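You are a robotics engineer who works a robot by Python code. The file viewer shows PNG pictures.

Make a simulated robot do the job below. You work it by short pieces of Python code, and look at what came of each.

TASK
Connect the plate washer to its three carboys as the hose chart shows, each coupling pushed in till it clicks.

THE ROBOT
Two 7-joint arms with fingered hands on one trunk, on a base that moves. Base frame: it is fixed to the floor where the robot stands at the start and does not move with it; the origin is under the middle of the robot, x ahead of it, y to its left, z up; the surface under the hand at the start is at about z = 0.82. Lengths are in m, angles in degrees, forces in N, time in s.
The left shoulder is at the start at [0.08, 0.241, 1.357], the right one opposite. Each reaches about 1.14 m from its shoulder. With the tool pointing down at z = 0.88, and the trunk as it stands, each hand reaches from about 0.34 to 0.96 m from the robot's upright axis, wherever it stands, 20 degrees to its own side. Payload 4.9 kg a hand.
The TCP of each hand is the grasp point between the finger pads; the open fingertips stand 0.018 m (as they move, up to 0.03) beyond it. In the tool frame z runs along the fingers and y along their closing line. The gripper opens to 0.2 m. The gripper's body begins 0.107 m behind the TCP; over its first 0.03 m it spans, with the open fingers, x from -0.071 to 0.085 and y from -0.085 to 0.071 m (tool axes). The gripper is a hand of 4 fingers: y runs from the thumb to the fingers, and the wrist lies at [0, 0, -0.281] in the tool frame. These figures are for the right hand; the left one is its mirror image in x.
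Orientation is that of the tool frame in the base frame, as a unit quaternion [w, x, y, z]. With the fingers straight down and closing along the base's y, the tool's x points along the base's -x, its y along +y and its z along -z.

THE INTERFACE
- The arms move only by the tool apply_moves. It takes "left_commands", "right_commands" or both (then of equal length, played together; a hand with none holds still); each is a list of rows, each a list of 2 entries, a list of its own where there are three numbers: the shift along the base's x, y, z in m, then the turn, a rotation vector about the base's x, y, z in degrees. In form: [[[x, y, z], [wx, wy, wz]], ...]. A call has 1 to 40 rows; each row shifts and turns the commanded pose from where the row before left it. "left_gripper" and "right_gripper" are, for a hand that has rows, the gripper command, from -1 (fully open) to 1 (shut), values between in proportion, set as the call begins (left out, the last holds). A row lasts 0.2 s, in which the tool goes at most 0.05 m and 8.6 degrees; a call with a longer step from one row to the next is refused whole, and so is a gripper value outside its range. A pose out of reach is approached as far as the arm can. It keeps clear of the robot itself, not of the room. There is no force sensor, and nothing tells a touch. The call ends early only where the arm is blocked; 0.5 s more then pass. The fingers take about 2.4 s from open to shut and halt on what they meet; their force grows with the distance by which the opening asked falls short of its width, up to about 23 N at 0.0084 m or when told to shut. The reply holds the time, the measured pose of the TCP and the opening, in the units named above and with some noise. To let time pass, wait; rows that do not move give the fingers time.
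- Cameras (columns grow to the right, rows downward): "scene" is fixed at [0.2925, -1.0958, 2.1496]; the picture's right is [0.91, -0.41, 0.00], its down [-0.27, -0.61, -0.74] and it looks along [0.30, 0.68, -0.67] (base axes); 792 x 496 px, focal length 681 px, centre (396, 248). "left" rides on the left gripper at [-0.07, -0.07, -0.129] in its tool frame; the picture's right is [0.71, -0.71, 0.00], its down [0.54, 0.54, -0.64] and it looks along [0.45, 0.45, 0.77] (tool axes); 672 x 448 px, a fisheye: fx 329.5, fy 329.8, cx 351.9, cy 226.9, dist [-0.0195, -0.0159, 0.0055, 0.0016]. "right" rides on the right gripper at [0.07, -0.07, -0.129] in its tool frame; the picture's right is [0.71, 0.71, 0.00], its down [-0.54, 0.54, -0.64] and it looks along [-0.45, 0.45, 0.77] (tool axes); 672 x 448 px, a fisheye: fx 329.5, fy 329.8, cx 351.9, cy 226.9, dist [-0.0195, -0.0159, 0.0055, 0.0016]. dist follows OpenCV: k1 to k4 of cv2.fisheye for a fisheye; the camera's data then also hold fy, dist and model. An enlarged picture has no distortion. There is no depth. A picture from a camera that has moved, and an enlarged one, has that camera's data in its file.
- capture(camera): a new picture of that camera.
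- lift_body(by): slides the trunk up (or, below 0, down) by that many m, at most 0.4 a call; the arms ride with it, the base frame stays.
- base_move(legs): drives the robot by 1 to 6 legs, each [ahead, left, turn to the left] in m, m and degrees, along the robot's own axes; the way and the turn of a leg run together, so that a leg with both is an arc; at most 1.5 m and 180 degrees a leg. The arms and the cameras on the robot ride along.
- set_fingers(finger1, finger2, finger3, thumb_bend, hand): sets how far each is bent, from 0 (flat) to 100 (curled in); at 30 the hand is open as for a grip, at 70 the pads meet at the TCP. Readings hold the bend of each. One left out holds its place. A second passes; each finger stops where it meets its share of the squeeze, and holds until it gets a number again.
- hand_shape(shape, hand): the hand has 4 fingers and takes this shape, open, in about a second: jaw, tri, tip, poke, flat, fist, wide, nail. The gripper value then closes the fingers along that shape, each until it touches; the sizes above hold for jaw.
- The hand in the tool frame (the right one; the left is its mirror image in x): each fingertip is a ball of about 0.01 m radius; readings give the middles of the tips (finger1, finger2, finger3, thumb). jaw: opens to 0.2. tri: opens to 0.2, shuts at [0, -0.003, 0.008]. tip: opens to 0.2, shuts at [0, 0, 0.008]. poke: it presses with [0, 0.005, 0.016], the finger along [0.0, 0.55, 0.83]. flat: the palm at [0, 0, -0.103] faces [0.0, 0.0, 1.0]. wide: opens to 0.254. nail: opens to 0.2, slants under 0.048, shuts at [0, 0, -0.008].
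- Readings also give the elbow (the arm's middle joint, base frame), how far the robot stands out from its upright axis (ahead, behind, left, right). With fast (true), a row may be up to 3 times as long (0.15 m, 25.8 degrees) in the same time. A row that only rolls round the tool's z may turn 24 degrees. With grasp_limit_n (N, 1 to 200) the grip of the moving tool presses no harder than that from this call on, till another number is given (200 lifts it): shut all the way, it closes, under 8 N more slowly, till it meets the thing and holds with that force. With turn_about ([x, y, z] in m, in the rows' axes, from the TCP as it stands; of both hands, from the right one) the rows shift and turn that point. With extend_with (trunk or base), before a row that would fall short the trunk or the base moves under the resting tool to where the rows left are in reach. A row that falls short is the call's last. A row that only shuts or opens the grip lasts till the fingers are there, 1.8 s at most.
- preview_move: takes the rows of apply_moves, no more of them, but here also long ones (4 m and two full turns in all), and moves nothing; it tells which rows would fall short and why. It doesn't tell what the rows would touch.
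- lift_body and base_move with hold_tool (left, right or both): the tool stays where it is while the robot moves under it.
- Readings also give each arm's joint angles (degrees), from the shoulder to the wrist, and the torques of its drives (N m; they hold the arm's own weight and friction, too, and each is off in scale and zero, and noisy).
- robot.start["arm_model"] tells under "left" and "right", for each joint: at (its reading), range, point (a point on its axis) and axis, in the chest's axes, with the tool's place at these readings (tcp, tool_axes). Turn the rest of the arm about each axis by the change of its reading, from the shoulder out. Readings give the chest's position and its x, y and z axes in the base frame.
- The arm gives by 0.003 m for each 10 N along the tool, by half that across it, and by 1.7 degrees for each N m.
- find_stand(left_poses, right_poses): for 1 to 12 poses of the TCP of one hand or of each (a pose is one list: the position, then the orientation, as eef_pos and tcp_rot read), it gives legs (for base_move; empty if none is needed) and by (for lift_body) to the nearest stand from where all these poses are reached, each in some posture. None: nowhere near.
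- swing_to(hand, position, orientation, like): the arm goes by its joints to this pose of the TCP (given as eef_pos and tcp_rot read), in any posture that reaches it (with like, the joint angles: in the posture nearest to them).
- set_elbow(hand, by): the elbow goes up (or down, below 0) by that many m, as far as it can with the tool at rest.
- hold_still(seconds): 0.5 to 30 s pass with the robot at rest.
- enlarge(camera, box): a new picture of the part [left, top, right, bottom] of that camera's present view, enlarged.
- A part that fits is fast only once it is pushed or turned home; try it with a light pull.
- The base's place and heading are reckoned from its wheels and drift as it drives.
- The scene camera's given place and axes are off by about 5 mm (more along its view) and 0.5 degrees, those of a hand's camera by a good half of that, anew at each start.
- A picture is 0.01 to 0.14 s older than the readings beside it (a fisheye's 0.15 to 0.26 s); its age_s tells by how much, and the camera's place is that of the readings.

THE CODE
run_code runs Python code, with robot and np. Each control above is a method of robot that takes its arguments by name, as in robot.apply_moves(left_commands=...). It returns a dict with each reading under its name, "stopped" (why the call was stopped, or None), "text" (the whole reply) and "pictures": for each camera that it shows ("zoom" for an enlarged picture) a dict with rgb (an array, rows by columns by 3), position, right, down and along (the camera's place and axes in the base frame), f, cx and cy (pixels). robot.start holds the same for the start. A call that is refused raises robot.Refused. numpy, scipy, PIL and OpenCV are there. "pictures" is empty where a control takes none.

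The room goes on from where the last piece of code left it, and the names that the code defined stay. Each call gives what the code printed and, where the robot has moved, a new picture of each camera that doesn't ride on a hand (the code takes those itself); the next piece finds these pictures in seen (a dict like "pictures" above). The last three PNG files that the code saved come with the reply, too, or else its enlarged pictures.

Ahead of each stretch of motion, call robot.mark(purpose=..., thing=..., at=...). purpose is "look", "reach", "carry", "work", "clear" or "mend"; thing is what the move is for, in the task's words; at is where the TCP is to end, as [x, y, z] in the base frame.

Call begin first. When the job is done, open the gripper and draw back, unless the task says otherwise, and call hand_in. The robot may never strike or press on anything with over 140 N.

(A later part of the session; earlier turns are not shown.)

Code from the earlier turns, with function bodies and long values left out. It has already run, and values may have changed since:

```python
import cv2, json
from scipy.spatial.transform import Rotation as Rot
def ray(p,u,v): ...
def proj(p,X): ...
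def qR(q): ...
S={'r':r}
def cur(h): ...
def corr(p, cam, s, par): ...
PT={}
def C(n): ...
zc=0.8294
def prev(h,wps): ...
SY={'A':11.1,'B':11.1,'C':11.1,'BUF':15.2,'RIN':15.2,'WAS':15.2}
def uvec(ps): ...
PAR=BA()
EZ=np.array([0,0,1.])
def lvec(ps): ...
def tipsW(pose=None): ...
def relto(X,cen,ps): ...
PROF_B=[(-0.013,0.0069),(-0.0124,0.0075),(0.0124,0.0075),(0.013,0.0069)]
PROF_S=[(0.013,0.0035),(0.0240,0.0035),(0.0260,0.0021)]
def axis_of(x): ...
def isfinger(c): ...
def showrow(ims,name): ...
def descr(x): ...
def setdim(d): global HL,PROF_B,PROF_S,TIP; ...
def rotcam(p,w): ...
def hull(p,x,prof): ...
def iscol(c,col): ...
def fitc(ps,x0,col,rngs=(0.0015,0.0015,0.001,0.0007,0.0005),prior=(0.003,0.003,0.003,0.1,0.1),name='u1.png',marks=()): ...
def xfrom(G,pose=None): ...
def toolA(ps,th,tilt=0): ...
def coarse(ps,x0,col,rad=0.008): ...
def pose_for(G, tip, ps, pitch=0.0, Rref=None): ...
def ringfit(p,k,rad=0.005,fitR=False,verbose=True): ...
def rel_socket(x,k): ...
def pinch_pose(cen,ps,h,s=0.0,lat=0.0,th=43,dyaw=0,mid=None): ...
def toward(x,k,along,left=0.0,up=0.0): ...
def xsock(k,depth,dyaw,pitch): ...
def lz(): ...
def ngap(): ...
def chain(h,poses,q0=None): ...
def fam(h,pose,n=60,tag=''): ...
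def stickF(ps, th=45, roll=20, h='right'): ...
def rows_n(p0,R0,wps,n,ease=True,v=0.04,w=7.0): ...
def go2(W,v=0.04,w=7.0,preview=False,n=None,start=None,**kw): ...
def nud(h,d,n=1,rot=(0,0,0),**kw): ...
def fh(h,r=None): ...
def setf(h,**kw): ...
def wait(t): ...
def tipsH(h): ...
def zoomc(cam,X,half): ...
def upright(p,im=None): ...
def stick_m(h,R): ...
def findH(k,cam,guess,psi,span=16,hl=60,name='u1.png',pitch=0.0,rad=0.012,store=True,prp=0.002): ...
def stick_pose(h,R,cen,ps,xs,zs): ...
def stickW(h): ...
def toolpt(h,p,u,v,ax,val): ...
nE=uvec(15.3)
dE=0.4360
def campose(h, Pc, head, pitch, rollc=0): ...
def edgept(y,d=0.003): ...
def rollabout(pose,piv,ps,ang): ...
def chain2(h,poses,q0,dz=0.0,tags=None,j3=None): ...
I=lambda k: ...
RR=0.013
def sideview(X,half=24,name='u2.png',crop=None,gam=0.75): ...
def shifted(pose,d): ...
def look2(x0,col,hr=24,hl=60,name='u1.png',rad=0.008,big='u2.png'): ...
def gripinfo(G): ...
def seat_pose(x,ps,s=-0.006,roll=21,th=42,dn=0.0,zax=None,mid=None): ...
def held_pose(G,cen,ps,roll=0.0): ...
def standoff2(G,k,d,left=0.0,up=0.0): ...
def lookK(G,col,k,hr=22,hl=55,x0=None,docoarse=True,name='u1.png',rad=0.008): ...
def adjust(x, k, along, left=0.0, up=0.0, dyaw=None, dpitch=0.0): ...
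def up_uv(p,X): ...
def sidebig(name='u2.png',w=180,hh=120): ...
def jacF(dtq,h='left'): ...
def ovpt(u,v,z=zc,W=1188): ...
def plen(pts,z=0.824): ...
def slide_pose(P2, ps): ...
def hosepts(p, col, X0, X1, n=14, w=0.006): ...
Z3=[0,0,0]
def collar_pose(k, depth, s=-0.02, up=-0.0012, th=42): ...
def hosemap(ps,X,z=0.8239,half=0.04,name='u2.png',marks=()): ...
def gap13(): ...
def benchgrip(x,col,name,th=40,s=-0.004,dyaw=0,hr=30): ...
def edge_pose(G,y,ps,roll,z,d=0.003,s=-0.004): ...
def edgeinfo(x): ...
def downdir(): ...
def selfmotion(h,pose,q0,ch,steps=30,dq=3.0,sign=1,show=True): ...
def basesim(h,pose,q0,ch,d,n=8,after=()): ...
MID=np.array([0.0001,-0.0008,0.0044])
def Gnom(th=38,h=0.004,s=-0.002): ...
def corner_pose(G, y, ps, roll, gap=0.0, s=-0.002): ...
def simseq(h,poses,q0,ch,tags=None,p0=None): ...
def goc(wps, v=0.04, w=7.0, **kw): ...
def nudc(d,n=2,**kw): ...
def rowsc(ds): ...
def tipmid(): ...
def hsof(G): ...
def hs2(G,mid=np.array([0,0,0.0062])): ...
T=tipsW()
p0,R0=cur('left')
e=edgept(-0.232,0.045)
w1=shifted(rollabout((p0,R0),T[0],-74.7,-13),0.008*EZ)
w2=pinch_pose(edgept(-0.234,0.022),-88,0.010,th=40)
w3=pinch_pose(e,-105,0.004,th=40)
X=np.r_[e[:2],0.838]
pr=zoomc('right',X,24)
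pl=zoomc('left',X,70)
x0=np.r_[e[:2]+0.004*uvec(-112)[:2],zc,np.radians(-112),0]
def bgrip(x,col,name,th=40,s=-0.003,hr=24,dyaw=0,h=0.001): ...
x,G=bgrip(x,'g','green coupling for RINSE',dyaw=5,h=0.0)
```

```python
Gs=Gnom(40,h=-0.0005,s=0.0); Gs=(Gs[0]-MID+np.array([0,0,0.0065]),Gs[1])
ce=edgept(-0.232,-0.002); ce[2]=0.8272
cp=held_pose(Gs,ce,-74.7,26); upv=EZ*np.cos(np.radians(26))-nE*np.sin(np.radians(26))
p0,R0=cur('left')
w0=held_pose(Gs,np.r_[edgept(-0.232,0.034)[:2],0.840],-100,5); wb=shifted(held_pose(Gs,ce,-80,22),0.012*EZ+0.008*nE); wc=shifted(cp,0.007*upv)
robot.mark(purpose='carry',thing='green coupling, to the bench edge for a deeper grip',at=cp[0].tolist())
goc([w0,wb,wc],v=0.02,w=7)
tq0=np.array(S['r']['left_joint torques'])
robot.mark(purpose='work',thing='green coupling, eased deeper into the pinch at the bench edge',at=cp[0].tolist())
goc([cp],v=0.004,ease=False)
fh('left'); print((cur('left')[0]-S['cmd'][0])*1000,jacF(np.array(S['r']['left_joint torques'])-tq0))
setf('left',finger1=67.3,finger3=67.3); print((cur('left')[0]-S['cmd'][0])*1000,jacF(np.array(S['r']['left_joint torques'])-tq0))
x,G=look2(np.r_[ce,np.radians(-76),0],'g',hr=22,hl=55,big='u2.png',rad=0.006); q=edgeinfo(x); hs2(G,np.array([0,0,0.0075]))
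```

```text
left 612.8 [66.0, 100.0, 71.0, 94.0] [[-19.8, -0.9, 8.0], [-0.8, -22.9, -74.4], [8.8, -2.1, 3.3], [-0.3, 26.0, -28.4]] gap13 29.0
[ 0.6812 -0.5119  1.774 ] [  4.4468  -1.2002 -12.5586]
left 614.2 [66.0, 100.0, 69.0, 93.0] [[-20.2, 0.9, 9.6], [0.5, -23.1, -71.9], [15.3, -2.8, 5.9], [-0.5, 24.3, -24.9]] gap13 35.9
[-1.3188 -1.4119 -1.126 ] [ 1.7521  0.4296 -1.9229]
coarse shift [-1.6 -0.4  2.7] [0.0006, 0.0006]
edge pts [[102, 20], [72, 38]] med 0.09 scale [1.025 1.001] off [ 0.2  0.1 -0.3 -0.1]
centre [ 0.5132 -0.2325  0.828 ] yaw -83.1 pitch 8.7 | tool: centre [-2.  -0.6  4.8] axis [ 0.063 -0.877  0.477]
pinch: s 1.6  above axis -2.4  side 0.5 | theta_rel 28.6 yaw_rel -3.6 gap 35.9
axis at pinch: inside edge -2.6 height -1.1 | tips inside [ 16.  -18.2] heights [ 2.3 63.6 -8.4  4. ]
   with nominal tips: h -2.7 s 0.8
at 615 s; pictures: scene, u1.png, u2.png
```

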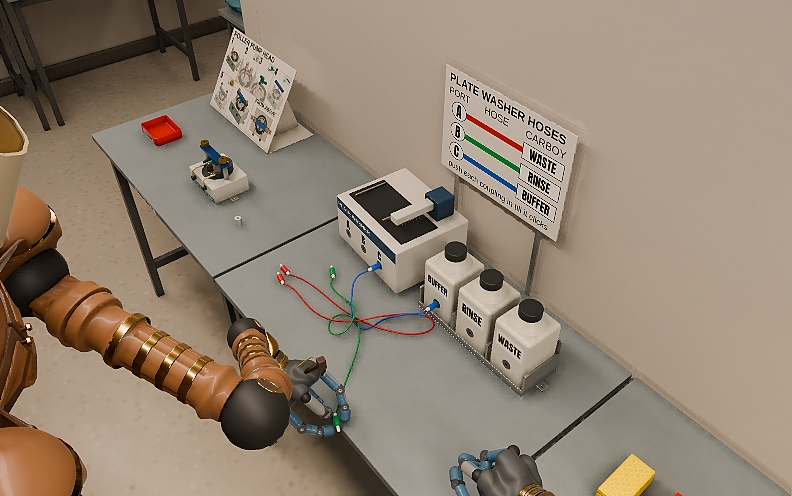

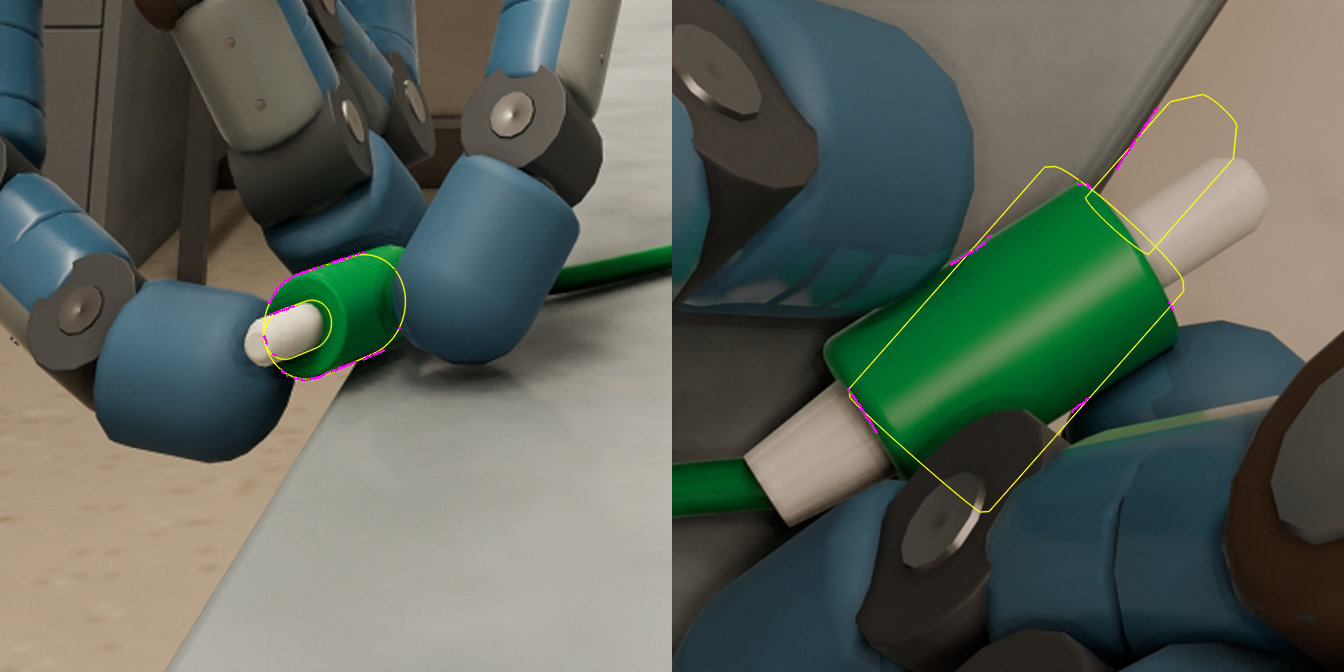

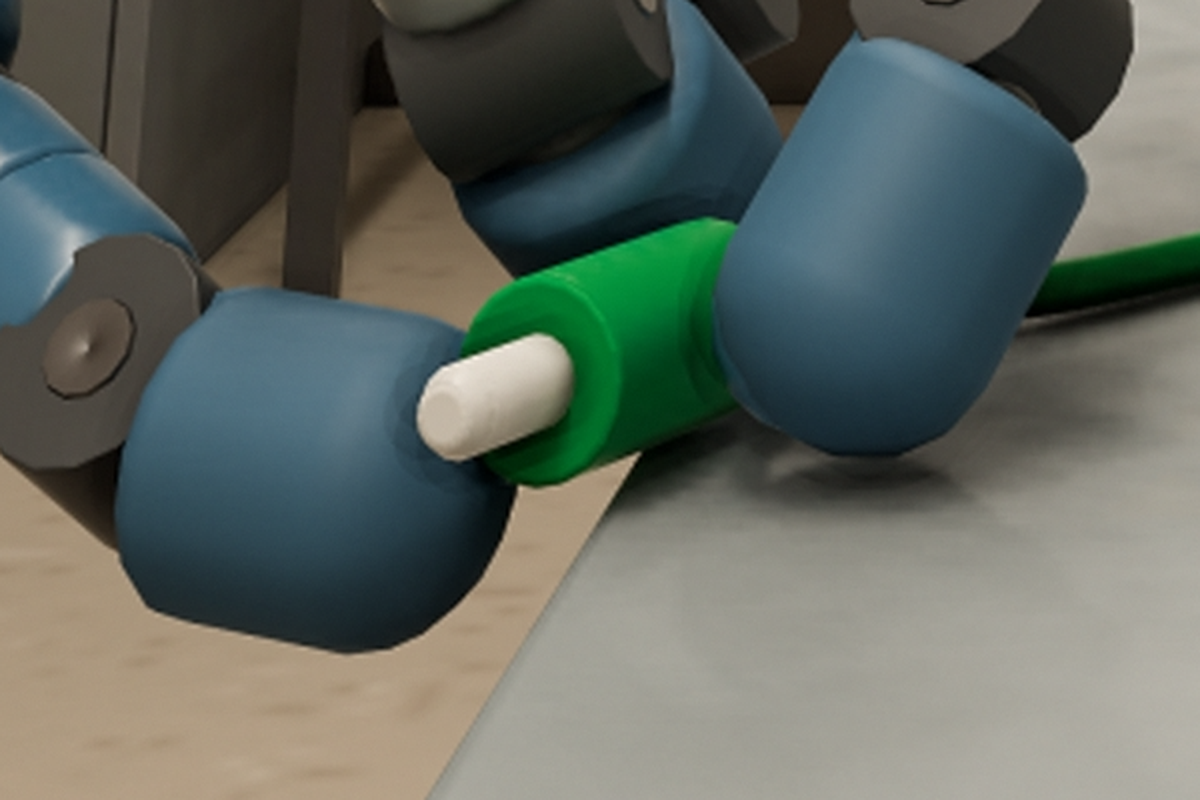

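```python
def refit(x0,col,yaws=(0,),pitches=(0,),name='u1.png',rad=0.005,ps=None):
    ps=ps or [S['zright'],S['zleft']]; best=None
    # score the silhouettes of the body for a few headings, then refine the best
    ms=[]
    for p in ps:
        im=cv2.GaussianBlur(p['rgb'].astype(np.float32),(0,0),1.0); mb=iscol(im,col); dark=isfinger(im)|(im.max(-1)<60); ms.append((mb,dark))
    import io,contextlib
    for dy in yaws:
        for dp in pitches:
            xx=np.array(x0,float); xx[3]+=np.radians(dy); xx[4]+=np.radians(dp)
            with contextlib.redirect_stdout(io.StringIO()): xx=coarse(ps,xx,col,rad=rad)
            sc=0
            for p,(mb,dark) in zip(ps,ms):
                TB=np.zeros(mb.shape,np.uint8); cv2.fillPoly(TB,[hull(p,xx,PROF_B).astype(np.int32)],1); TS=np.zeros_like(TB); cv2.fillPoly(TS,[hull(p,xx,PROF_S).astype(np.int32)],1)
                inb=(TB>0)&(TS==0); rg=cv2.dilate(TB,np.ones((41,41),np.uint8))>0
                sc+=((inb&mb).sum()-(inb&~mb&~dark).sum()-(rg&~inb&mb).sum())/TB.sum()
            if best is None or sc>best[0]: best=(sc,xx)
    x=fitc(ps,best[1],col,name=name); G=descr(x); gripinfo(G); return x,G
x0=x.copy(); x0[3]=np.radians(-97); x0[4]=0
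x,G=refit(x0,'g',yaws=(-7,0,7),pitches=(-4,4)); q=edgeinfo(x); hs2(G,np.array([-0.0024,0,0.0077])); print(relto(tipsW(),x[:3],np.degrees(x[3])),'centre inside',(nE@x[:3]-dE)*1000)
r=robot.capture(camera='left'); print(r.keys())
```

```text
edge pts [[109, 44], [283, 141]] med 0.06 scale [1.017 0.996] off [-0.2  0.   0.3  0.1]
centre [ 0.5144 -0.231   0.8285] yaw -98.5 pitch 2.7 | tool: centre [-3.7  0.4  4.2] axis [ 0.342 -0.839  0.423]
pinch: s 3.1  above axis -2.5  side -0.2 | theta_rel 26.7 yaw_rel -20.0 gap 35.9
axis at pinch: inside edge -2.0 height -0.8 | tips inside [ 16.  -18.2] heights [ 2.3 63.6 -8.4  4. ]
   with nominal tips: h -2.9 s 2.2
[[ -3.9  16.7   3.2]
 [-14.1 -44.9  64.5]
 [ 10.2 -14.6  -7.5]
 [-31.5 -20.2   4.9]] centre inside -0.797783985610645
dict_keys(['stopped', 'text', 'taken', 'pictures'])
at 615 s; pictures: u1.png
```

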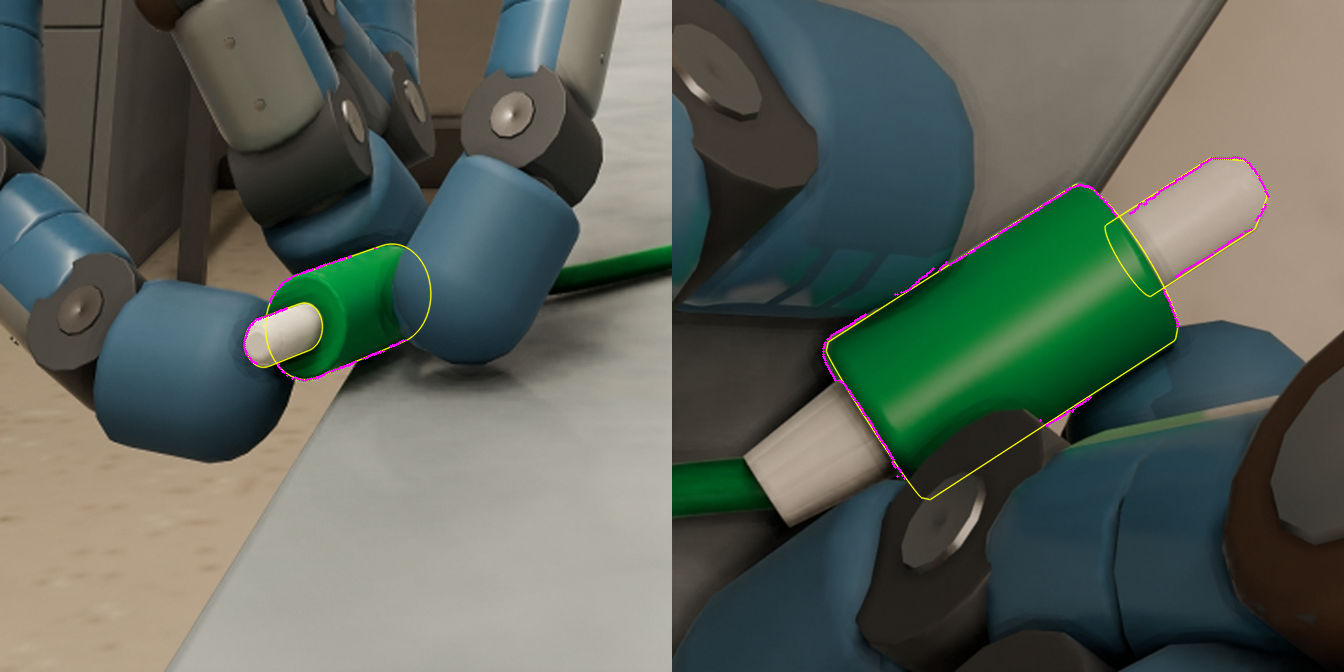

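```python
p_,R_=cur('left')
for i in range(4):
    a=robot.capture(camera='left')['pictures']['left']; b=robot.capture(camera='right')['pictures']['right']
    print((R_.T@(a['position']-p_)*1000).round(2),(R_.T@a['along']).round(4),(b['position']*1000).round(2),np.round(b['along'],4))
print(PAR)
```

```text
[ -71.11  -70.41 -129.05] [0.4564 0.4562 0.7639] [ 720.2 -661.1  954.7] [-0.2031  0.9558  0.2125]
[ -71.11  -70.41 -129.05] [0.4564 0.4562 0.7639] [ 720.2 -661.1  954.7] [-0.2031  0.9558  0.2125]
[ -71.11  -70.41 -129.05] [0.4564 0.4562 0.7639] [ 720.2 -661.1  954.7] [-0.2031  0.9558  0.2125]
[ -71.11  -70.41 -129.05] [0.4564 0.4562 0.7639] [ 720.2 -661.1  954.7] [-0.2031  0.9558  0.2125]
{'cam': {'scene': array([-0.0036, -0.0011,  0.0028, -0.0032, -0.0091, -0.0083]), 'right': array([ 0.0005,  0.0016, -0.0011,  0.002 ,  0.0033, -0.0019]), 'left': array([-0.0003, -0.0001,  0.001 , -0.0011, -0.0011,  0.0024])}, 'sta': {'L3': array([ 0.    ,  0.    , -0.    ,  0.0004, -0.0001, -0.0003]), 'R0': array([ 0.0002, -0.0051, -0.0004,  0.0003,  0.0008,  0.0014]), 'R1': array([ 0.    ,  0.0001,  0.0001,  0.0009, -0.0005,  0.0009]), 'R2': array([-0.    , -0.0001,  0.0001, -0.0012,  0.    , -0.0007])}}
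at 615 s; pictures: none, as the robot has not moved
```

```python
_p=robot.start['pictures']['left']; _R=qR(robot.start['left_tcp_rot']); _c=np.stack([_p['right'],_p['down'],_p['along']],1)
CT=Rot.from_matrix(_R.T@_c).as_matrix(); OFFL=_R.T@(_p['position']-np.array(robot.start['left_eef_pos'])); print(CT.round(4),OFFL)
CT=Rot.from_matrix(np.array([[0.7071,-0.7071,0],[0.5417,0.5417,-0.6428],[0.4545,0.4545,0.766]]).T).as_matrix(); OFFL=np.array([-0.07,-0.07,-0.129])
def zoomc(cam,X,half):
    p=corr(robot.capture(camera=cam)['pictures'][cam],cam,None,PAR); S['full'+cam]=p
    u,v=proj(p,X); H,W=p['rgb'].shape[:2]; u=int(np.clip(u,half,W-half)); v=int(np.clip(v,half,H-half))
    return corr(robot.enlarge(camera=cam,box=[u-half,v-half,u+half,v+half])['pictures']['zoom'],cam,None,PAR)
def handpic():
    a=robot.capture(camera='left')['pictures']['left']; R=Rot.from_matrix(np.stack([a['right'],a['down'],a['along']],1)@CT.T).as_matrix()
    S['lp']=(a['position']-R@OFFL,R); return S['lp']
def descr(x):
    p_,R_=handpic(); a=axis_of(x)
    print('centre',x[:3],'yaw %.1f pitch %.1f'%tuple(np.degrees(x[3:])),'| tool: centre',(R_.T@(x[:3]-p_)*1000).round(1),'axis',(R_.T@a).round(3),'| pic-reading',((p_-cur('left')[0])*1000).round(1))
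    return R_.T@(x[:3]-p_),R_.T@a
G=descr(x); gripinfo(G); print((S['lp'][0]-S['cmd'][0])*1000)
S['cmd']=S['lp']
xx=x.copy(); xx[4]=0; xx[:3]+=0.0008*nE
sp=seat_pose(xx,-103,s=-0.0015,roll=19,th=42,dn=-0.0008,zax=0.8282,mid=[-0.0012,0,0.0075])
print('tips inside',((tipsW(sp)[[0,2]]@nE-dE)*1000).round(1),'heights',((tipsW(sp)[[0,2],2]-0.8215)*1000).round(1))
robot.mark(purpose='reach',thing='green coupling at the bench edge, deep grip',at=sp[0].tolist())
goc([sp],v=0.004,w=4)
fh('left')
x0=x.copy(); x0[3]=np.radians(-110); x0[4]=0
S['zright']=zoomc('right',x0[:3],22); S['zleft']=zoomc('left',x0[:3],55)
x,G=refit(x0,'g',yaws=(-8,0,8),pitches=(0,)); q=edgeinfo(x); hs2(G,np.array([-0.0012,0,0.0077])); print(relto(tipsW(),x[:3],np.degrees(x[3])),'centre inside',(nE@x[:3]-dE)*1000)
```

```text
[[ 0.7083  0.5413  0.4531]
 [-0.706   0.5423  0.4555]
 [ 0.0008 -0.6425  0.7663]] [-0.07   -0.068  -0.1302]
centre [ 0.5144 -0.231   0.8285] yaw -98.5 pitch 2.7 | tool: centre [-2.9  0.5  4.6] axis [ 0.34  -0.84   0.422] | pic-reading [0.5 0.3 0.7]
pinch: s 2.7  above axis -2.1  side 0.5 | theta_rel 26.7 yaw_rel -19.9 gap 35.9
[-0.8239 -1.1234 -0.447 ]
tips inside [ 16.5 -14.7] heights [11.6  5. ]
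left 617.3 [67.0, 100.0, 67.0, 91.0] [[-17.1, 0.7, 9.3], [-0.5, -24.5, -71.6], [18.1, -0.9, 6.7], [-0.2, 23.9, -24.2]] gap13 35.3
edge pts [[100, 47], [224, 127]] med 0.04 scale [1.007 1.004] off [ 0.2  0.  -0.2  0.1]
centre [ 0.515  -0.2282  0.828 ] yaw -114.0 pitch 1.1 | tool: centre [-0.1  1.   6.8] axis [ 0.172 -0.782  0.599] | pic-reading [-0.4 -1.  -0.5]
pinch: s 1.7  above axis -0.3  side -0.3 | theta_rel 37.5 yaw_rel -9.9 gap 35.3
axis at pinch: inside edge 0.2 height -1.4 | tips inside [ 14.9 -14.9] heights [ 3.1 70.4 -5.5  6.4]
   with nominal tips: h -0.1 s 1.1
[[ -2.4  16.6   4.5]
 [-29.5 -30.1  71.9]
 [  3.5 -17.1  -4.1]
 [-37.8  -9.5   7.8]] centre inside 0.5552016245052305
at 617 s; pictures: scene, u1.png
```

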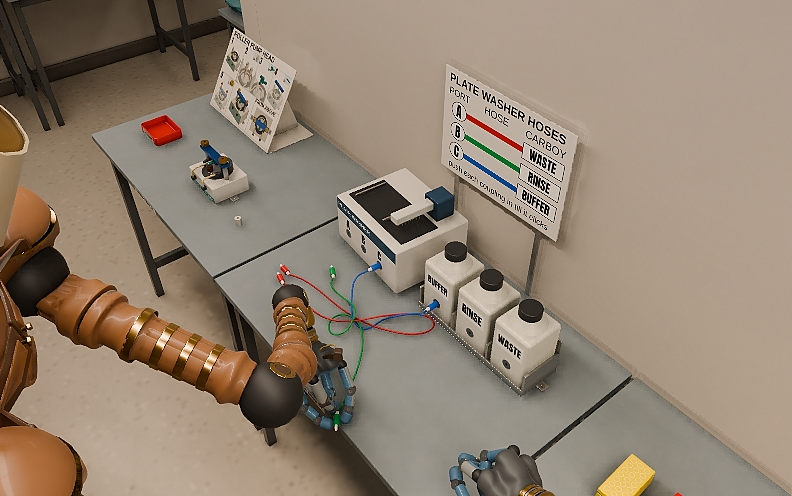

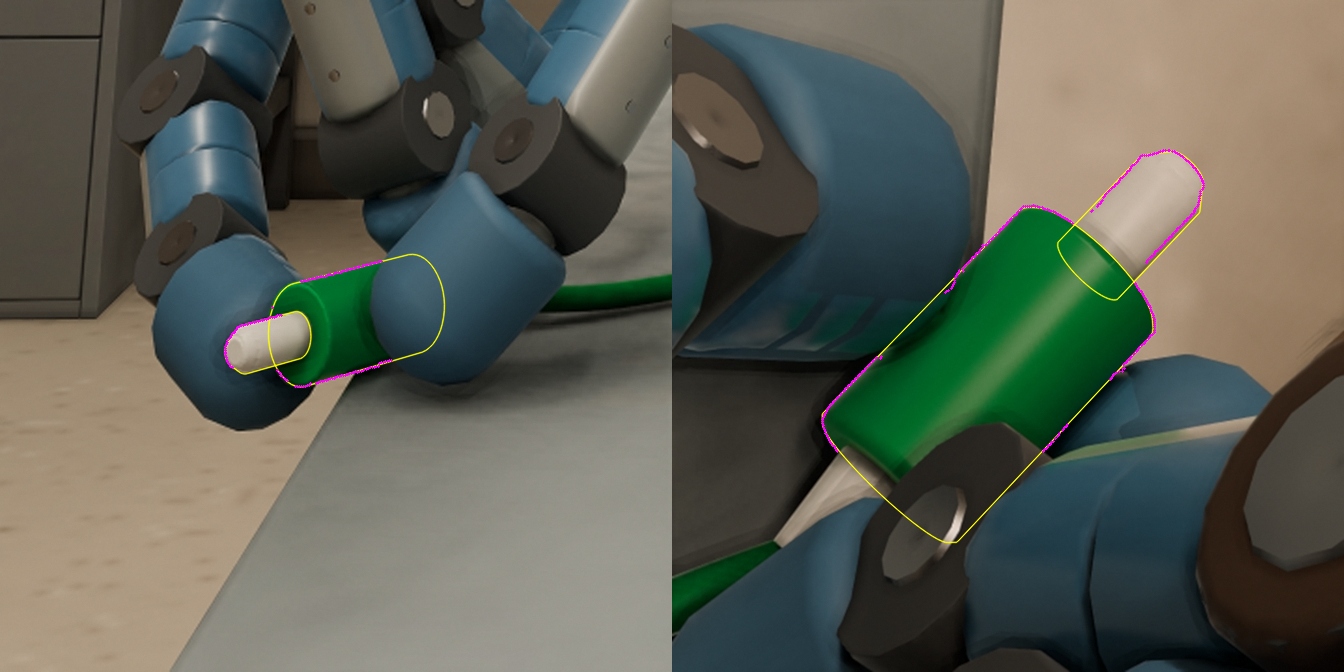

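```python
Gt=Gnom(38,h=0.001,s=0); 
prev('left',[held_pose(Gt,[0.56,-0.235,0.858],-95,8),held_pose(Gt,[0.72,-0.215,0.874],-35),standoff2(Gt,'RIN',-0.014,0.002),standoff2(Gt,'RIN',0.02)])
setf('left',finger1=90,finger3=90)
x0=x.copy(); x0[3]=np.radians(-106)
x,G=look2(x0,'g',hr=22,hl=55,big=None,rad=0.004); h_=hs2(G); q=edgeinfo(x); t0=S['r']['clock']
def carry_to(k,col,wps,G,thmin=38,v=0.04):
    th=np.degrees(np.arctan2(G[1][2],-G[1][1])); so=standoff2(G,k,-0.013,0.002)
    if th<thmin: tip=PT[k]-0.013*uvec(SY[k])+0.002*lvec(SY[k]); so=pose_for(G,tip,SY[k],pitch=thmin-th,Rref=toolA(SY[k],thmin))
    S['cmd']=S['lp']
    robot.mark(purpose='carry',thing={'g':'green','r':'red'}[col]+' coupling to '+NAME[k],at=so[0].tolist())
    goc(wps+[so],v=v,w=7.5); fh('left'); print(S['r']['left_joint angles'])
    x,G=lookK(G,col,k,hl=55,rad=0.008); hs2(G); sidebig(); return x,G
NAME={'RIN':'RINSE','WAS':'WASTE','A':'port A','B':'port B'}
if -0.0003<h_<0.0019 and 0.027<gap13()<0.032:
    p0,R0=S['lp']
    x,G=carry_to('RIN','g',[(p0+0.014*EZ+0.002*nE,R0),held_pose(G,[0.575,-0.235,0.860],-88,6),held_pose(G,[0.73,-0.215,0.874],-32)],G)
```

```text
every row is in reach
left fingertips at the last pose, as now bent (base frame): [[0.884, -0.138, 0.873], [0.858, -0.163, 0.952], [0.892, -0.172, 0.875], [0.85, -0.165, 0.884]]
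left 618.6 [68.0, 100.0, 68.0, 91.0] [[-14.8, -0.3, 7.7], [-0.5, -24.5, -71.6], [15.9, -0.1, 6.1], [-0.1, 23.4, -24.0]] gap13 30.7
coarse shift [-0.7 -0.3  1. ] [0.0001, 0.0001]
edge pts [[82, 47], [183, 80]] med 0.03 scale [1.005 0.996] off [ 0.1  0.1 -0.2  0. ]
centre [ 0.515  -0.2275  0.8285] yaw -110.9 pitch 1.1 | tool: centre [0.  1.2 5.9] axis [ 0.122 -0.777  0.617] | pic-reading [-0.5 -1.  -0.5]
pinch: s 1.8  above axis 0.1  side -0.3 | theta_rel 38.5 yaw_rel -7.0 gap 30.7
   with nominal tips: h 0.5 s 1.1
axis at pinch: inside edge 0.3 height -0.9 | tips inside [ 12.9 -12.4] heights [ 4.1 70.4 -4.9  6.6]
left 623.8 [68.0, 100.0, 68.0, 90.0] [[-14.8, -0.3, 7.7], [-0.5, -24.5, -71.6], [15.9, -0.1, 6.1], [-0.1, 23.4, -24.0]] gap13 30.7
[-35.7, 100.5, 141.9, 82.4, -62.0, -6.2, 120.8]
ring RIN shift mm [-0.4 -1.5] scale% 0.6 score 0.7
ring RIN shift mm [-1.  -1.5] scale% 0.4 score 0.9
coarse shift [ 0.7 -1.5  0.4] [0.0008, 0.0008]
edge pts [[55, 0], [160, 143]] med 0.03 scale [0.984 0.996] off [ 0.2 -0.1  0.3 -0. ]
centre [ 0.8541 -0.1629  0.8769] yaw 14.1 pitch 0.7 | tool: centre [1.1 2.1 5.3] axis [ 0.146 -0.783  0.605] | pic-reading [ 0.8 -0.5  0.2]
pinch: s 2.7  above axis 0.1  side 1.0 | theta_rel 37.7 yaw_rel -8.4 gap 30.7
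TIP vs RIN along -12.9 left 0.2 up 0.7 | dyaw -1.1 pitch 0.7
   with nominal tips: h 0.6 s 2.0
at 624 s; pictures: scene, u1.png, u2.png
```

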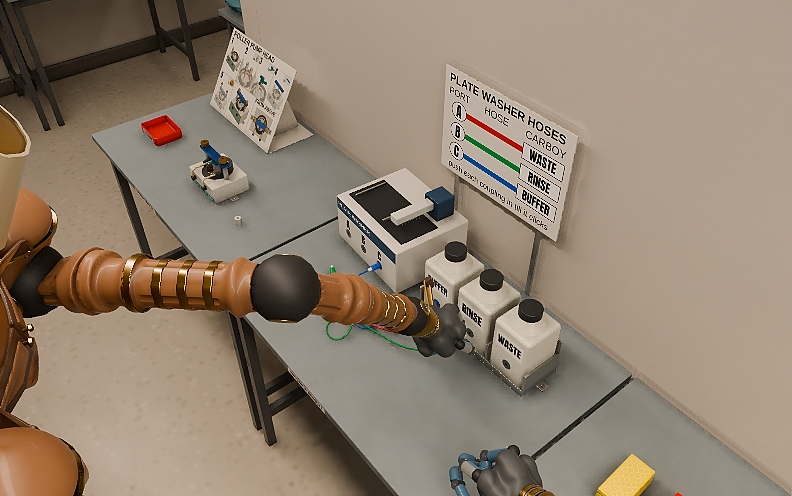

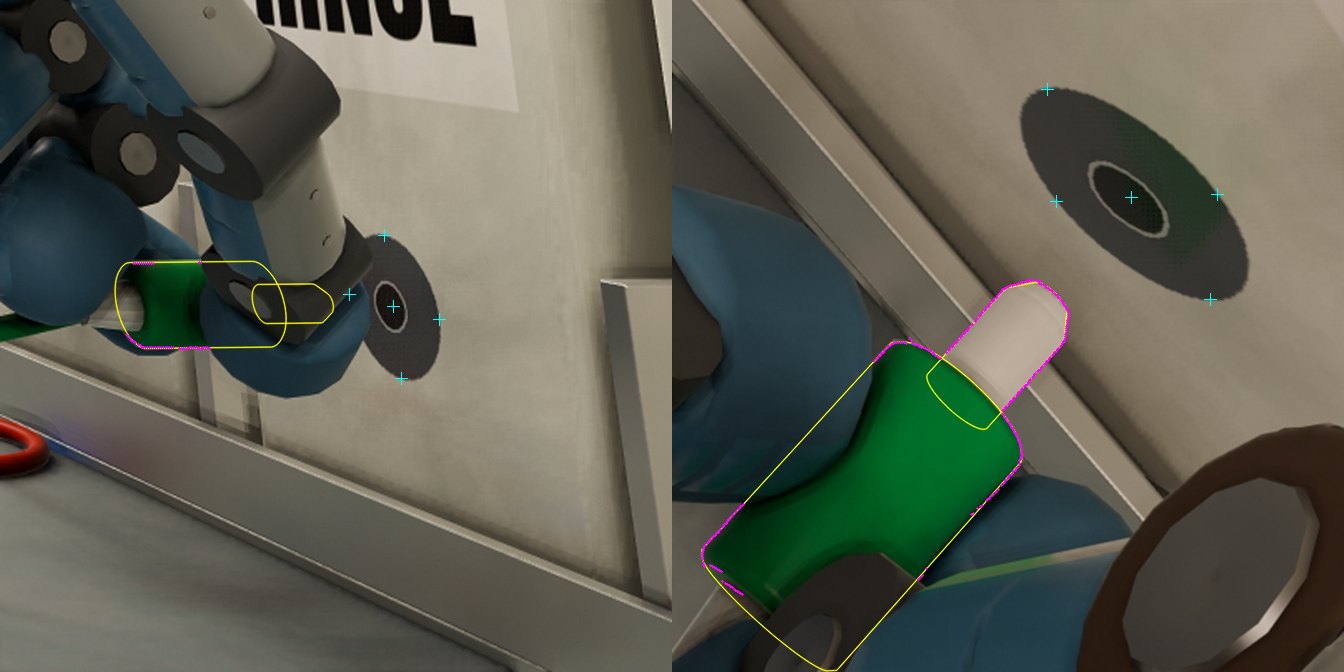

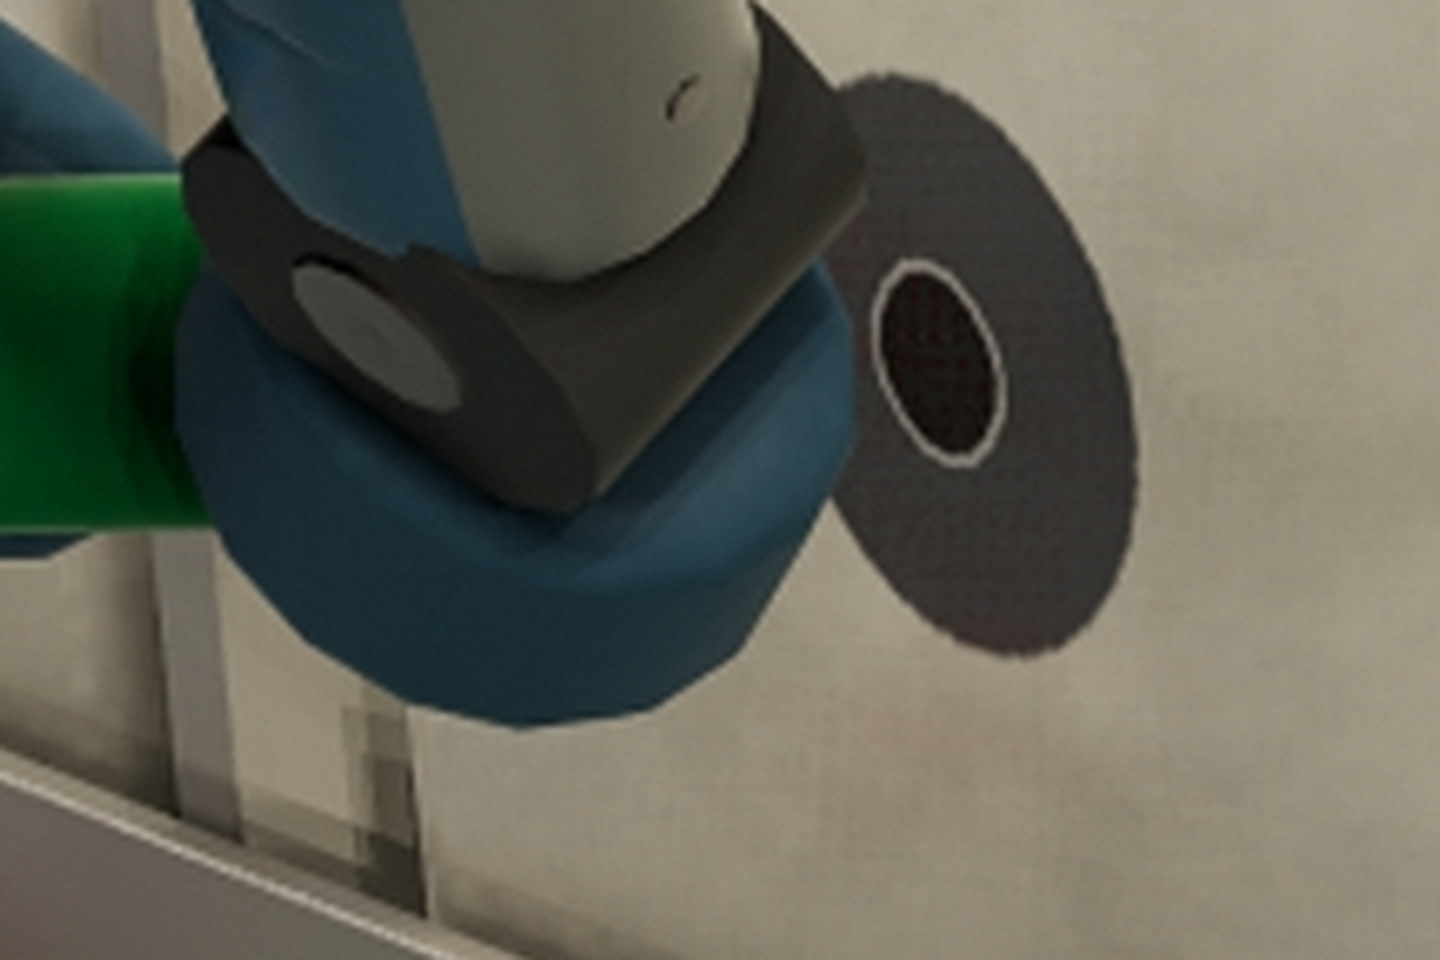

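```python
k='RIN'; u_=uvec(SY[k]); l_=lvec(SY[k])
d1=toward(x,k,-0.002,0.0,0.0)
rr=robot.preview_move(left_commands=[[d1.tolist(),Z3],[(0.02*u_).tolist(),Z3]]); print(rr['text'][:200])
if 'every row' in rr['text']:
    robot.mark(purpose='work',thing='green coupling into RINSE',at=(cur('left')[0]+d1+0.01*u_).tolist())
    tq0=np.array(S['r']['left_joint torques'])
    rowsc([(d1,3),(0.006*u_,3)])
    fh('left'); print(S['r']['left_joint angles'],jacF(np.array(S['r']['left_joint torques'])-tq0))
    x,G=lookK(G,'g',k,x0=xsock(k,0.0035,-1,1),hl=50,docoarse=False); hs2(G)
```

```text
every row is in reach
left fingertips at the last pose, as now bent (base frame): [[0.881, -0.139, 0.875], [0.858, -0.164, 0.953], [0.892, -0.167, 0.876], [0.851, -0.167, 0.886]]
left 625.5 [68.0, 100.0, 68.0, 90.0] [[-15.1, 1.3, 8.7], [-0.6, -23.9, -70.8], [15.9, 1.3, 5.5], [-0.1, 23.4, -24.0]] gap13 31.2
[-31.8, 101.0, 145.8, 78.7, -77.4, -3.1, 132.5] [ 1.2379 -1.2816  1.6815]
ring RIN shift mm [-6.2  1.4] scale% -6.2 score 0.16
ring RIN shift mm [-1.7 -2.8] scale% 0.6 score 0.62
edge pts [[42, 0], [169, 78]] med 0.02 scale [0.988 1.005] off [-0.2  0.1 -0.3  0.1]
centre [ 0.8702 -0.1598  0.8743] yaw 14.5 pitch 1.0 | tool: centre [3.1 2.9 5.4] axis [ 0.138 -0.789  0.598] | pic-reading [ 0.1 -0.1 -0.4]
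pinch: s 1.9  above axis -0.3  side 3.0 | theta_rel 37.2 yaw_rel -7.9 gap 31.2
TIP vs RIN along 3.4 left -0.8 up -1.8 | dyaw -0.7 pitch 1.0
   with nominal tips: h 1.2 s 2.3
at 626 s; pictures: scene, u1.png
```

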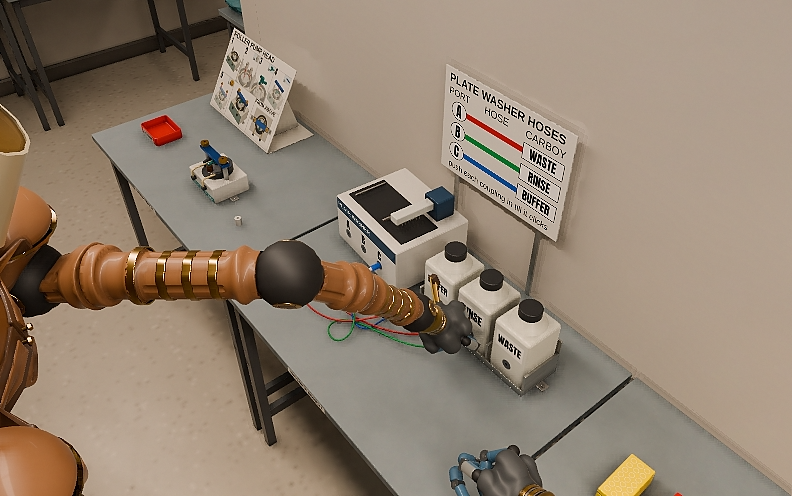

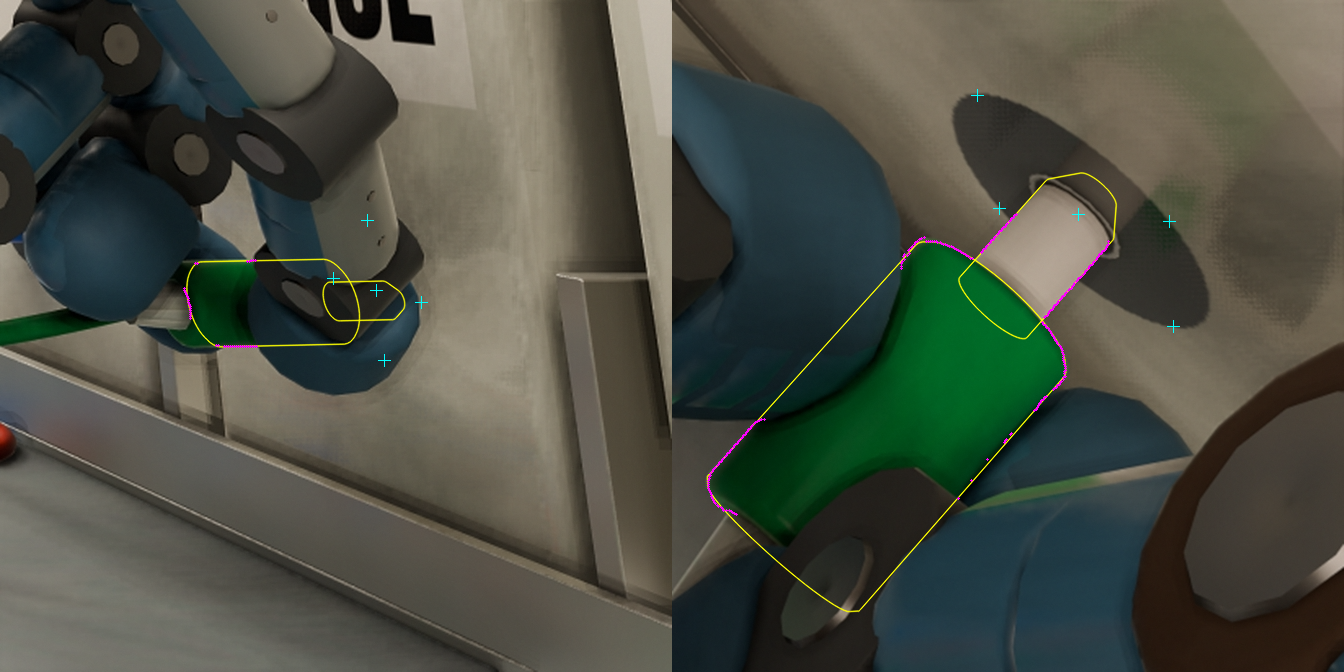

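```python
def lookK(G,col,k,hr=22,hl=55,x0=None,docoarse=True,name='u1.png',rad=0.008):
    x0=xfrom(G) if x0 is None else x0; X=(x0[:3]+PT[k])/2
    pr=zoomc('right',X,hr if k in 'ABC' else 30); pl=zoomc('left',X,hl); ps=[]
    import io,contextlib
    for n,p in (('r',pr),('l',pl)):
        b=io.StringIO()
        with contextlib.redirect_stdout(b): q=ringfit(p,k,rad=0.006)[0]
        sc=float(b.getvalue().split()[-1]); print(n,b.getvalue().strip())
        Rm=lambda a:np.stack([a['right'],a['down'],a['along']],1)
        if sc>0.45 or (n,k) not in RC: RC[n,k]=Rot.from_matrix(Rm(q)@Rm(p).T).as_rotvec()
        else: q=rotcam(p,RC[n,k])
        ps.append(q)
    S['ps']=ps
    x=fitc(ps,coarse(ps,x0,col,rad=rad) if docoarse else x0,col,marks=[PT[k]]+[PT[k]+RR*v for v in (EZ,-EZ,lvec(SY[k]),-lvec(SY[k]))],name=name)
    G=descr(x); gripinfo(G); rel_socket(x,k); return x,G
RC={}
# the side camera's correction from the last unhidden view of the ring: 0.4 mm across, 1.5 mm in height
_p=zoomc('right',PT[k],30); _m=np.linalg.norm(PT[k]-_p['position'])/_p['f']; _u=proj(_p,PT[k]); _d1=ray(_p,*(_u+np.array([-0.0004,-0.0015])/_m))[1]; _d0=PT[k]-_p['position']; _d0/=np.linalg.norm(_d0)
RC['r',k]=np.cross(_d1,_d0)
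rowsc([(0.008*u_+0.0006*EZ,4)])
fh('left'); print(S['r']['left_joint angles'],jacF(np.array(S['r']['left_joint torques'])-tq0),[S['r'][q] for q in S['r'] if 'out of' in q])
x,G=lookK(G,'g',k,x0=xsock(k,0.0075,-1,1),hl=50,docoarse=False); hs2(G)
```

```text
left 627.1 [68.0, 100.0, 69.0, 91.0] [[-15.7, 1.6, 7.7], [-0.6, -23.9, -70.8], [15.2, 2.1, 5.3], [-0.1, 23.4, -24.0]] gap13 31.0
[-31.4, 100.2, 145.7, 77.1, -90.7, -3.4, 145.9] [ 6.6259 -0.661   0.2083] []
r ring RIN shift mm [ 6.4 -3.5] scale% 2.7 score 0.08
l ring RIN shift mm [-1.7 -1.9] scale% 0.4 score 0.5
edge pts [[41, 0], [173, 30]] med 0.03 scale [0.987 0.992] off [0. 0. 0. 0.]
centre [ 0.8737 -0.1592  0.8752] yaw 17.5 pitch 3.2 | tool: centre [1.6 4.5 4.1] axis [ 0.086 -0.817  0.57 ] | pic-reading [0.3 0.  1.1]
pinch: s 3.4  above axis -0.4  side 2.2 | theta_rel 34.9 yaw_rel -4.9 gap 31.0
TIP vs RIN along 6.9 left 0.1 up 0.1 | dyaw 2.3 pitch 3.2
   with nominal tips: h 0.9 s 4.7
at 627 s; pictures: scene, u1.png
```

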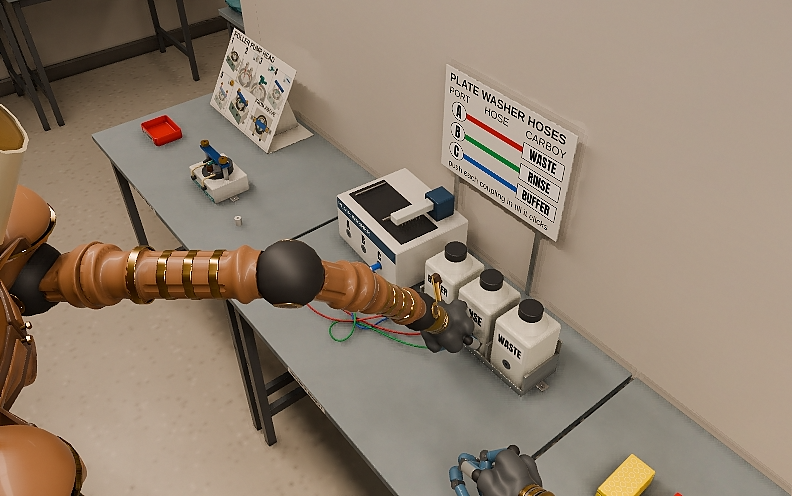

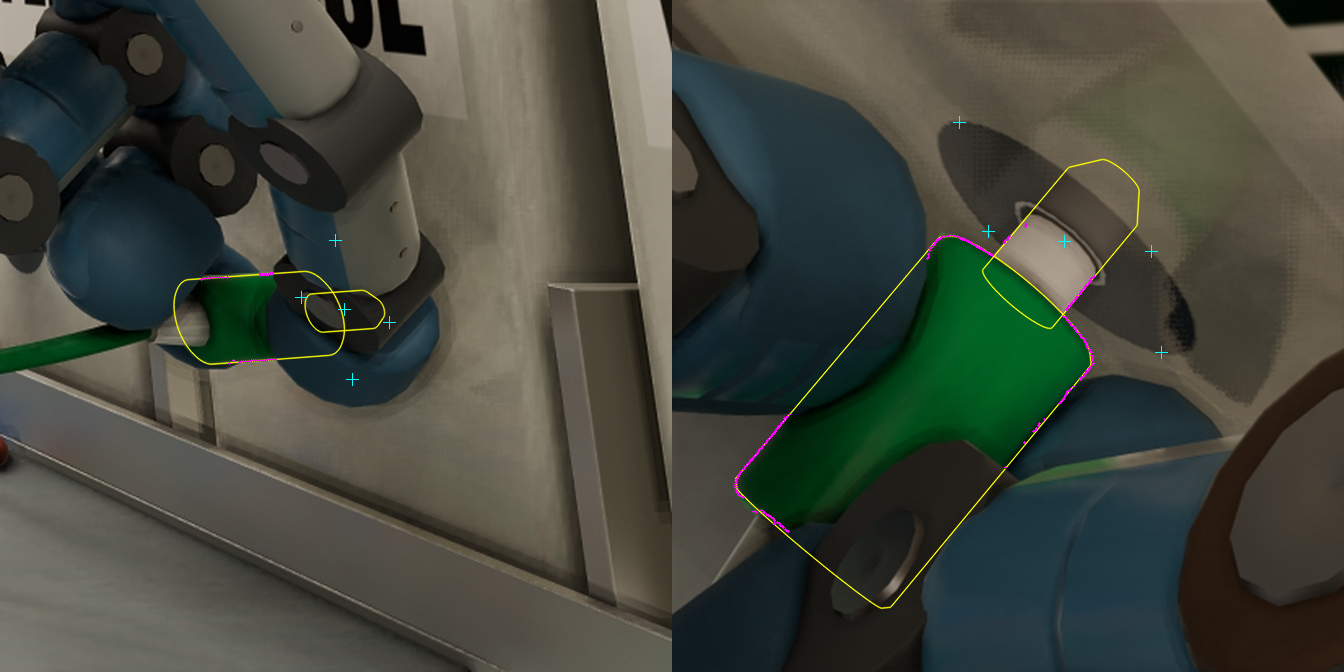

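```python
rowsc([(0.003*u_+0.0016*EZ+0.0008*l_,3)])
print(S['r']['left_joint angles'],jacF(np.array(S['r']['left_joint torques'])-tq0),[S['r'][q] for q in S['r'] if 'out of' in q])
rowsc([(-0.0045*u_-0.0005*EZ,2)])
fh('left'); print(S['r']['left_joint angles'],jacF(np.array(S['r']['left_joint torques'])-tq0))
x,G=lookK(G,'g',k,x0=xsock(k,0.0078,1,1.5),hl=50,docoarse=False); hs2(G)
cp=collar_pose(k,0.008); prev('left',[cp,shifted(cp,0.02*u_+0.004*EZ)])
```

```text
[-34.1, 98.4, 140.2, 77.0, -90.2, -7.7, 149.7] [6.4962 1.9303 1.2159] []
left 629.1 [68.0, 100.0, 69.0, 90.0] [[-14.7, 0.5, 7.7], [-0.6, -23.9, -70.8], [15.4, 1.8, 5.9], [-0.1, 23.4, -24.0]] gap13 30.2
[-36.1, 97.3, 137.1, 77.9, -84.4, -9.8, 146.6] [0.6401 0.9786 3.1544]
r ring RIN shift mm [ 5.8 -5.3] scale% -0.7 score 0.1
l ring RIN shift mm [-0.4 -1.8] scale% 0.8 score 0.48
edge pts [[0, 0], [163, 19]] med 0.03 scale [1.    0.996] off [ 0. -0. -0. -0.]
centre [ 0.8754 -0.1585  0.8737] yaw 16.1 pitch 5.4 | tool: centre [1.7 5.4 6.8] axis [ 0.109 -0.837  0.536] | pic-reading [-1.5 -0.9  1.7]
pinch: s 3.4  above axis 2.3  side 1.8 | theta_rel 32.6 yaw_rel -6.3 gap 30.2
TIP vs RIN along 8.6 left -0.3 up -0.4 | dyaw 0.9 pitch 5.4
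   with nominal tips: h 3.4 s 4.0
every row is in reach
left fingertips at the last pose, as now bent (base frame): [[0.868, -0.141, 0.881], [0.839, -0.165, 0.956], [0.874, -0.17, 0.882], [0.836, -0.166, 0.89]]
at 629 s; pictures: scene, u1.png
```

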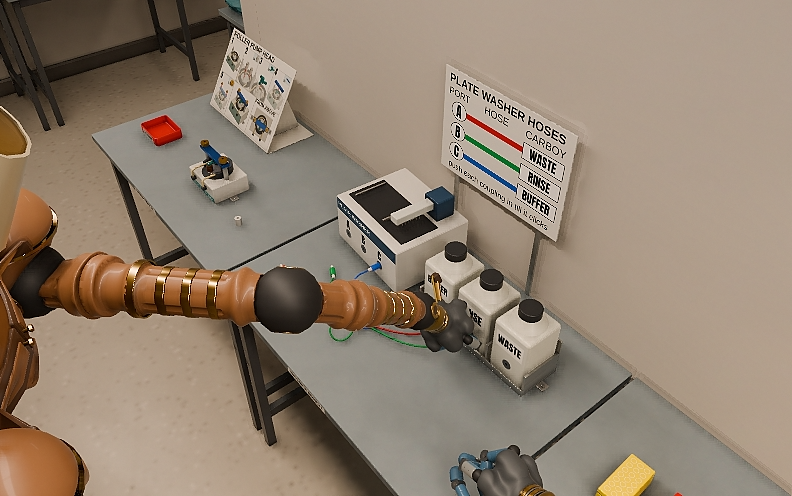

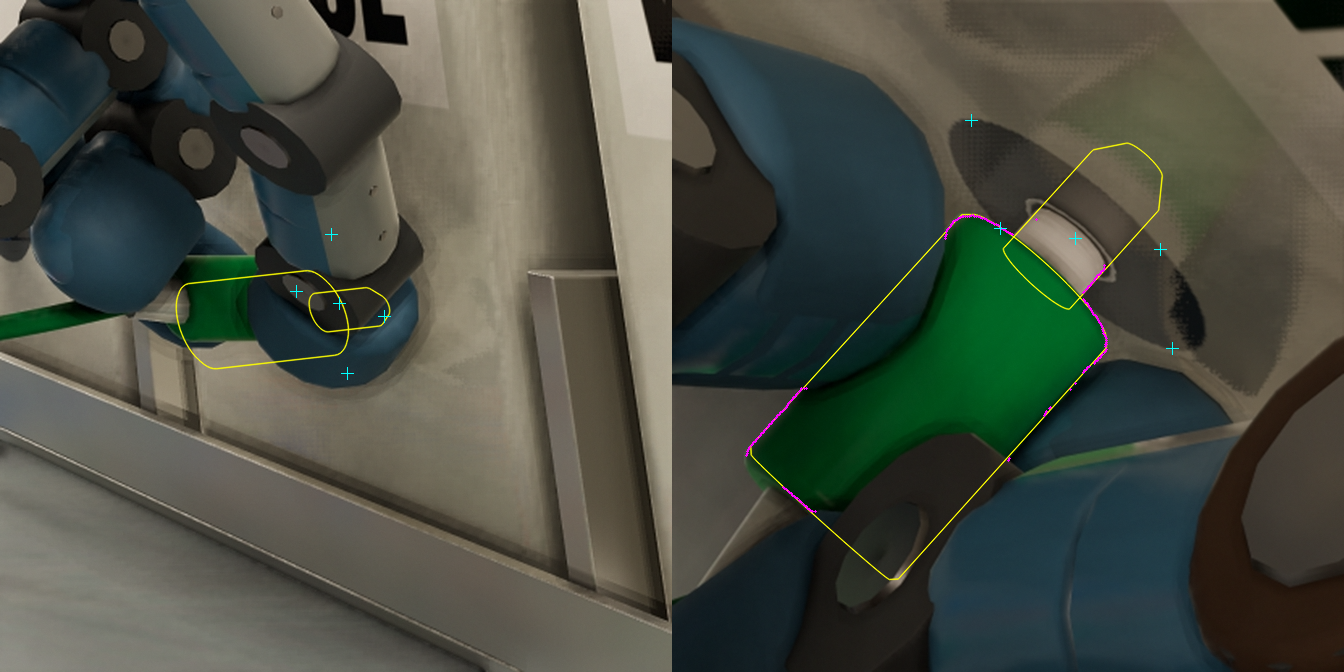

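```python
robot.mark(purpose='reach',thing='collar of the green coupling in RINSE',at=collar_pose(k,0.008)[0].tolist())
setf('left',finger1=66.3,finger3=66.3)
print(relto(tipsW(),PT[k]+(0.008-TIP)*u_,SY[k]))
def collar2(k,depth,s=-0.020,up=-0.0012,th=42,lat=0.0,dyaw=0):
    X=PT[k]+(depth-TIP+s)*uvec(SY[k])+lat*lvec(SY[k])+up*EZ; R=toolA(SY[k]+dyaw,th); m=tipmid(); m[1]=0; m[2]=0.0078; return X-R@m,R
S['cmd']=cur('left'); cp=collar2(k,0.0082,s=-0.0195,lat=0.0005)
goc([cp],v=0.007,w=3)
print(relto(tipsW(),PT[k]+(0.008-TIP)*u_,SY[k]),S['r']['left_joint angles'])
x,G=lookK(G,'g',k,x0=xsock(k,0.008,0,0),hl=50,docoarse=False); sidebig(w=240,hh=160)
```

```text
left 631.2 [66.0, 100.0, 66.0, 90.0] [[-20.0, 0.2, 6.9], [-0.6, -23.9, -70.8], [20.1, -0.1, 7.2], [0.4, 23.0, -23.4]] gap13 40.1
[[  1.4  23.5   2.2]
 [-25.1   0.5  78. ]
 [  6.9 -16.3   2. ]
 [-32.4  -1.4  11.8]]
[[-19.4  20.6  -2.4]
 [-53.7   1.   71.3]
 [-18.9 -19.5  -2.5]
 [-56.9   0.7   5.3]] [-47.6, 86.6, 120.9, 86.2, -46.2, -25.2, 122.0]
r ring RIN shift mm [ 2.4 -0.5] scale% 0.4 score 0.76
l ring RIN shift mm [-1.7 -0.7] scale% -0.8 score 0.68
edge pts [[39, 2], [395, 15]] med 0.04 scale [1.003 0.99 ] off [-0.1  0.1 -0.1  0. ]
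centre [ 0.8745 -0.1577  0.8764] yaw 14.8 pitch 0.6 | tool: centre [ -0.5 -16.4  19.1] axis [ 0.009 -0.748  0.664] | pic-reading [-0.8 -1.   0.3]
pinch: s -20.3  above axis -1.9  side -0.7 | theta_rel 41.6 yaw_rel -0.5 gap 40.1
TIP vs RIN along 8.1 left 0.1 up 0.2 | dyaw -0.4 pitch 0.6
at 634 s; pictures: scene, u1.png, u2.png
```

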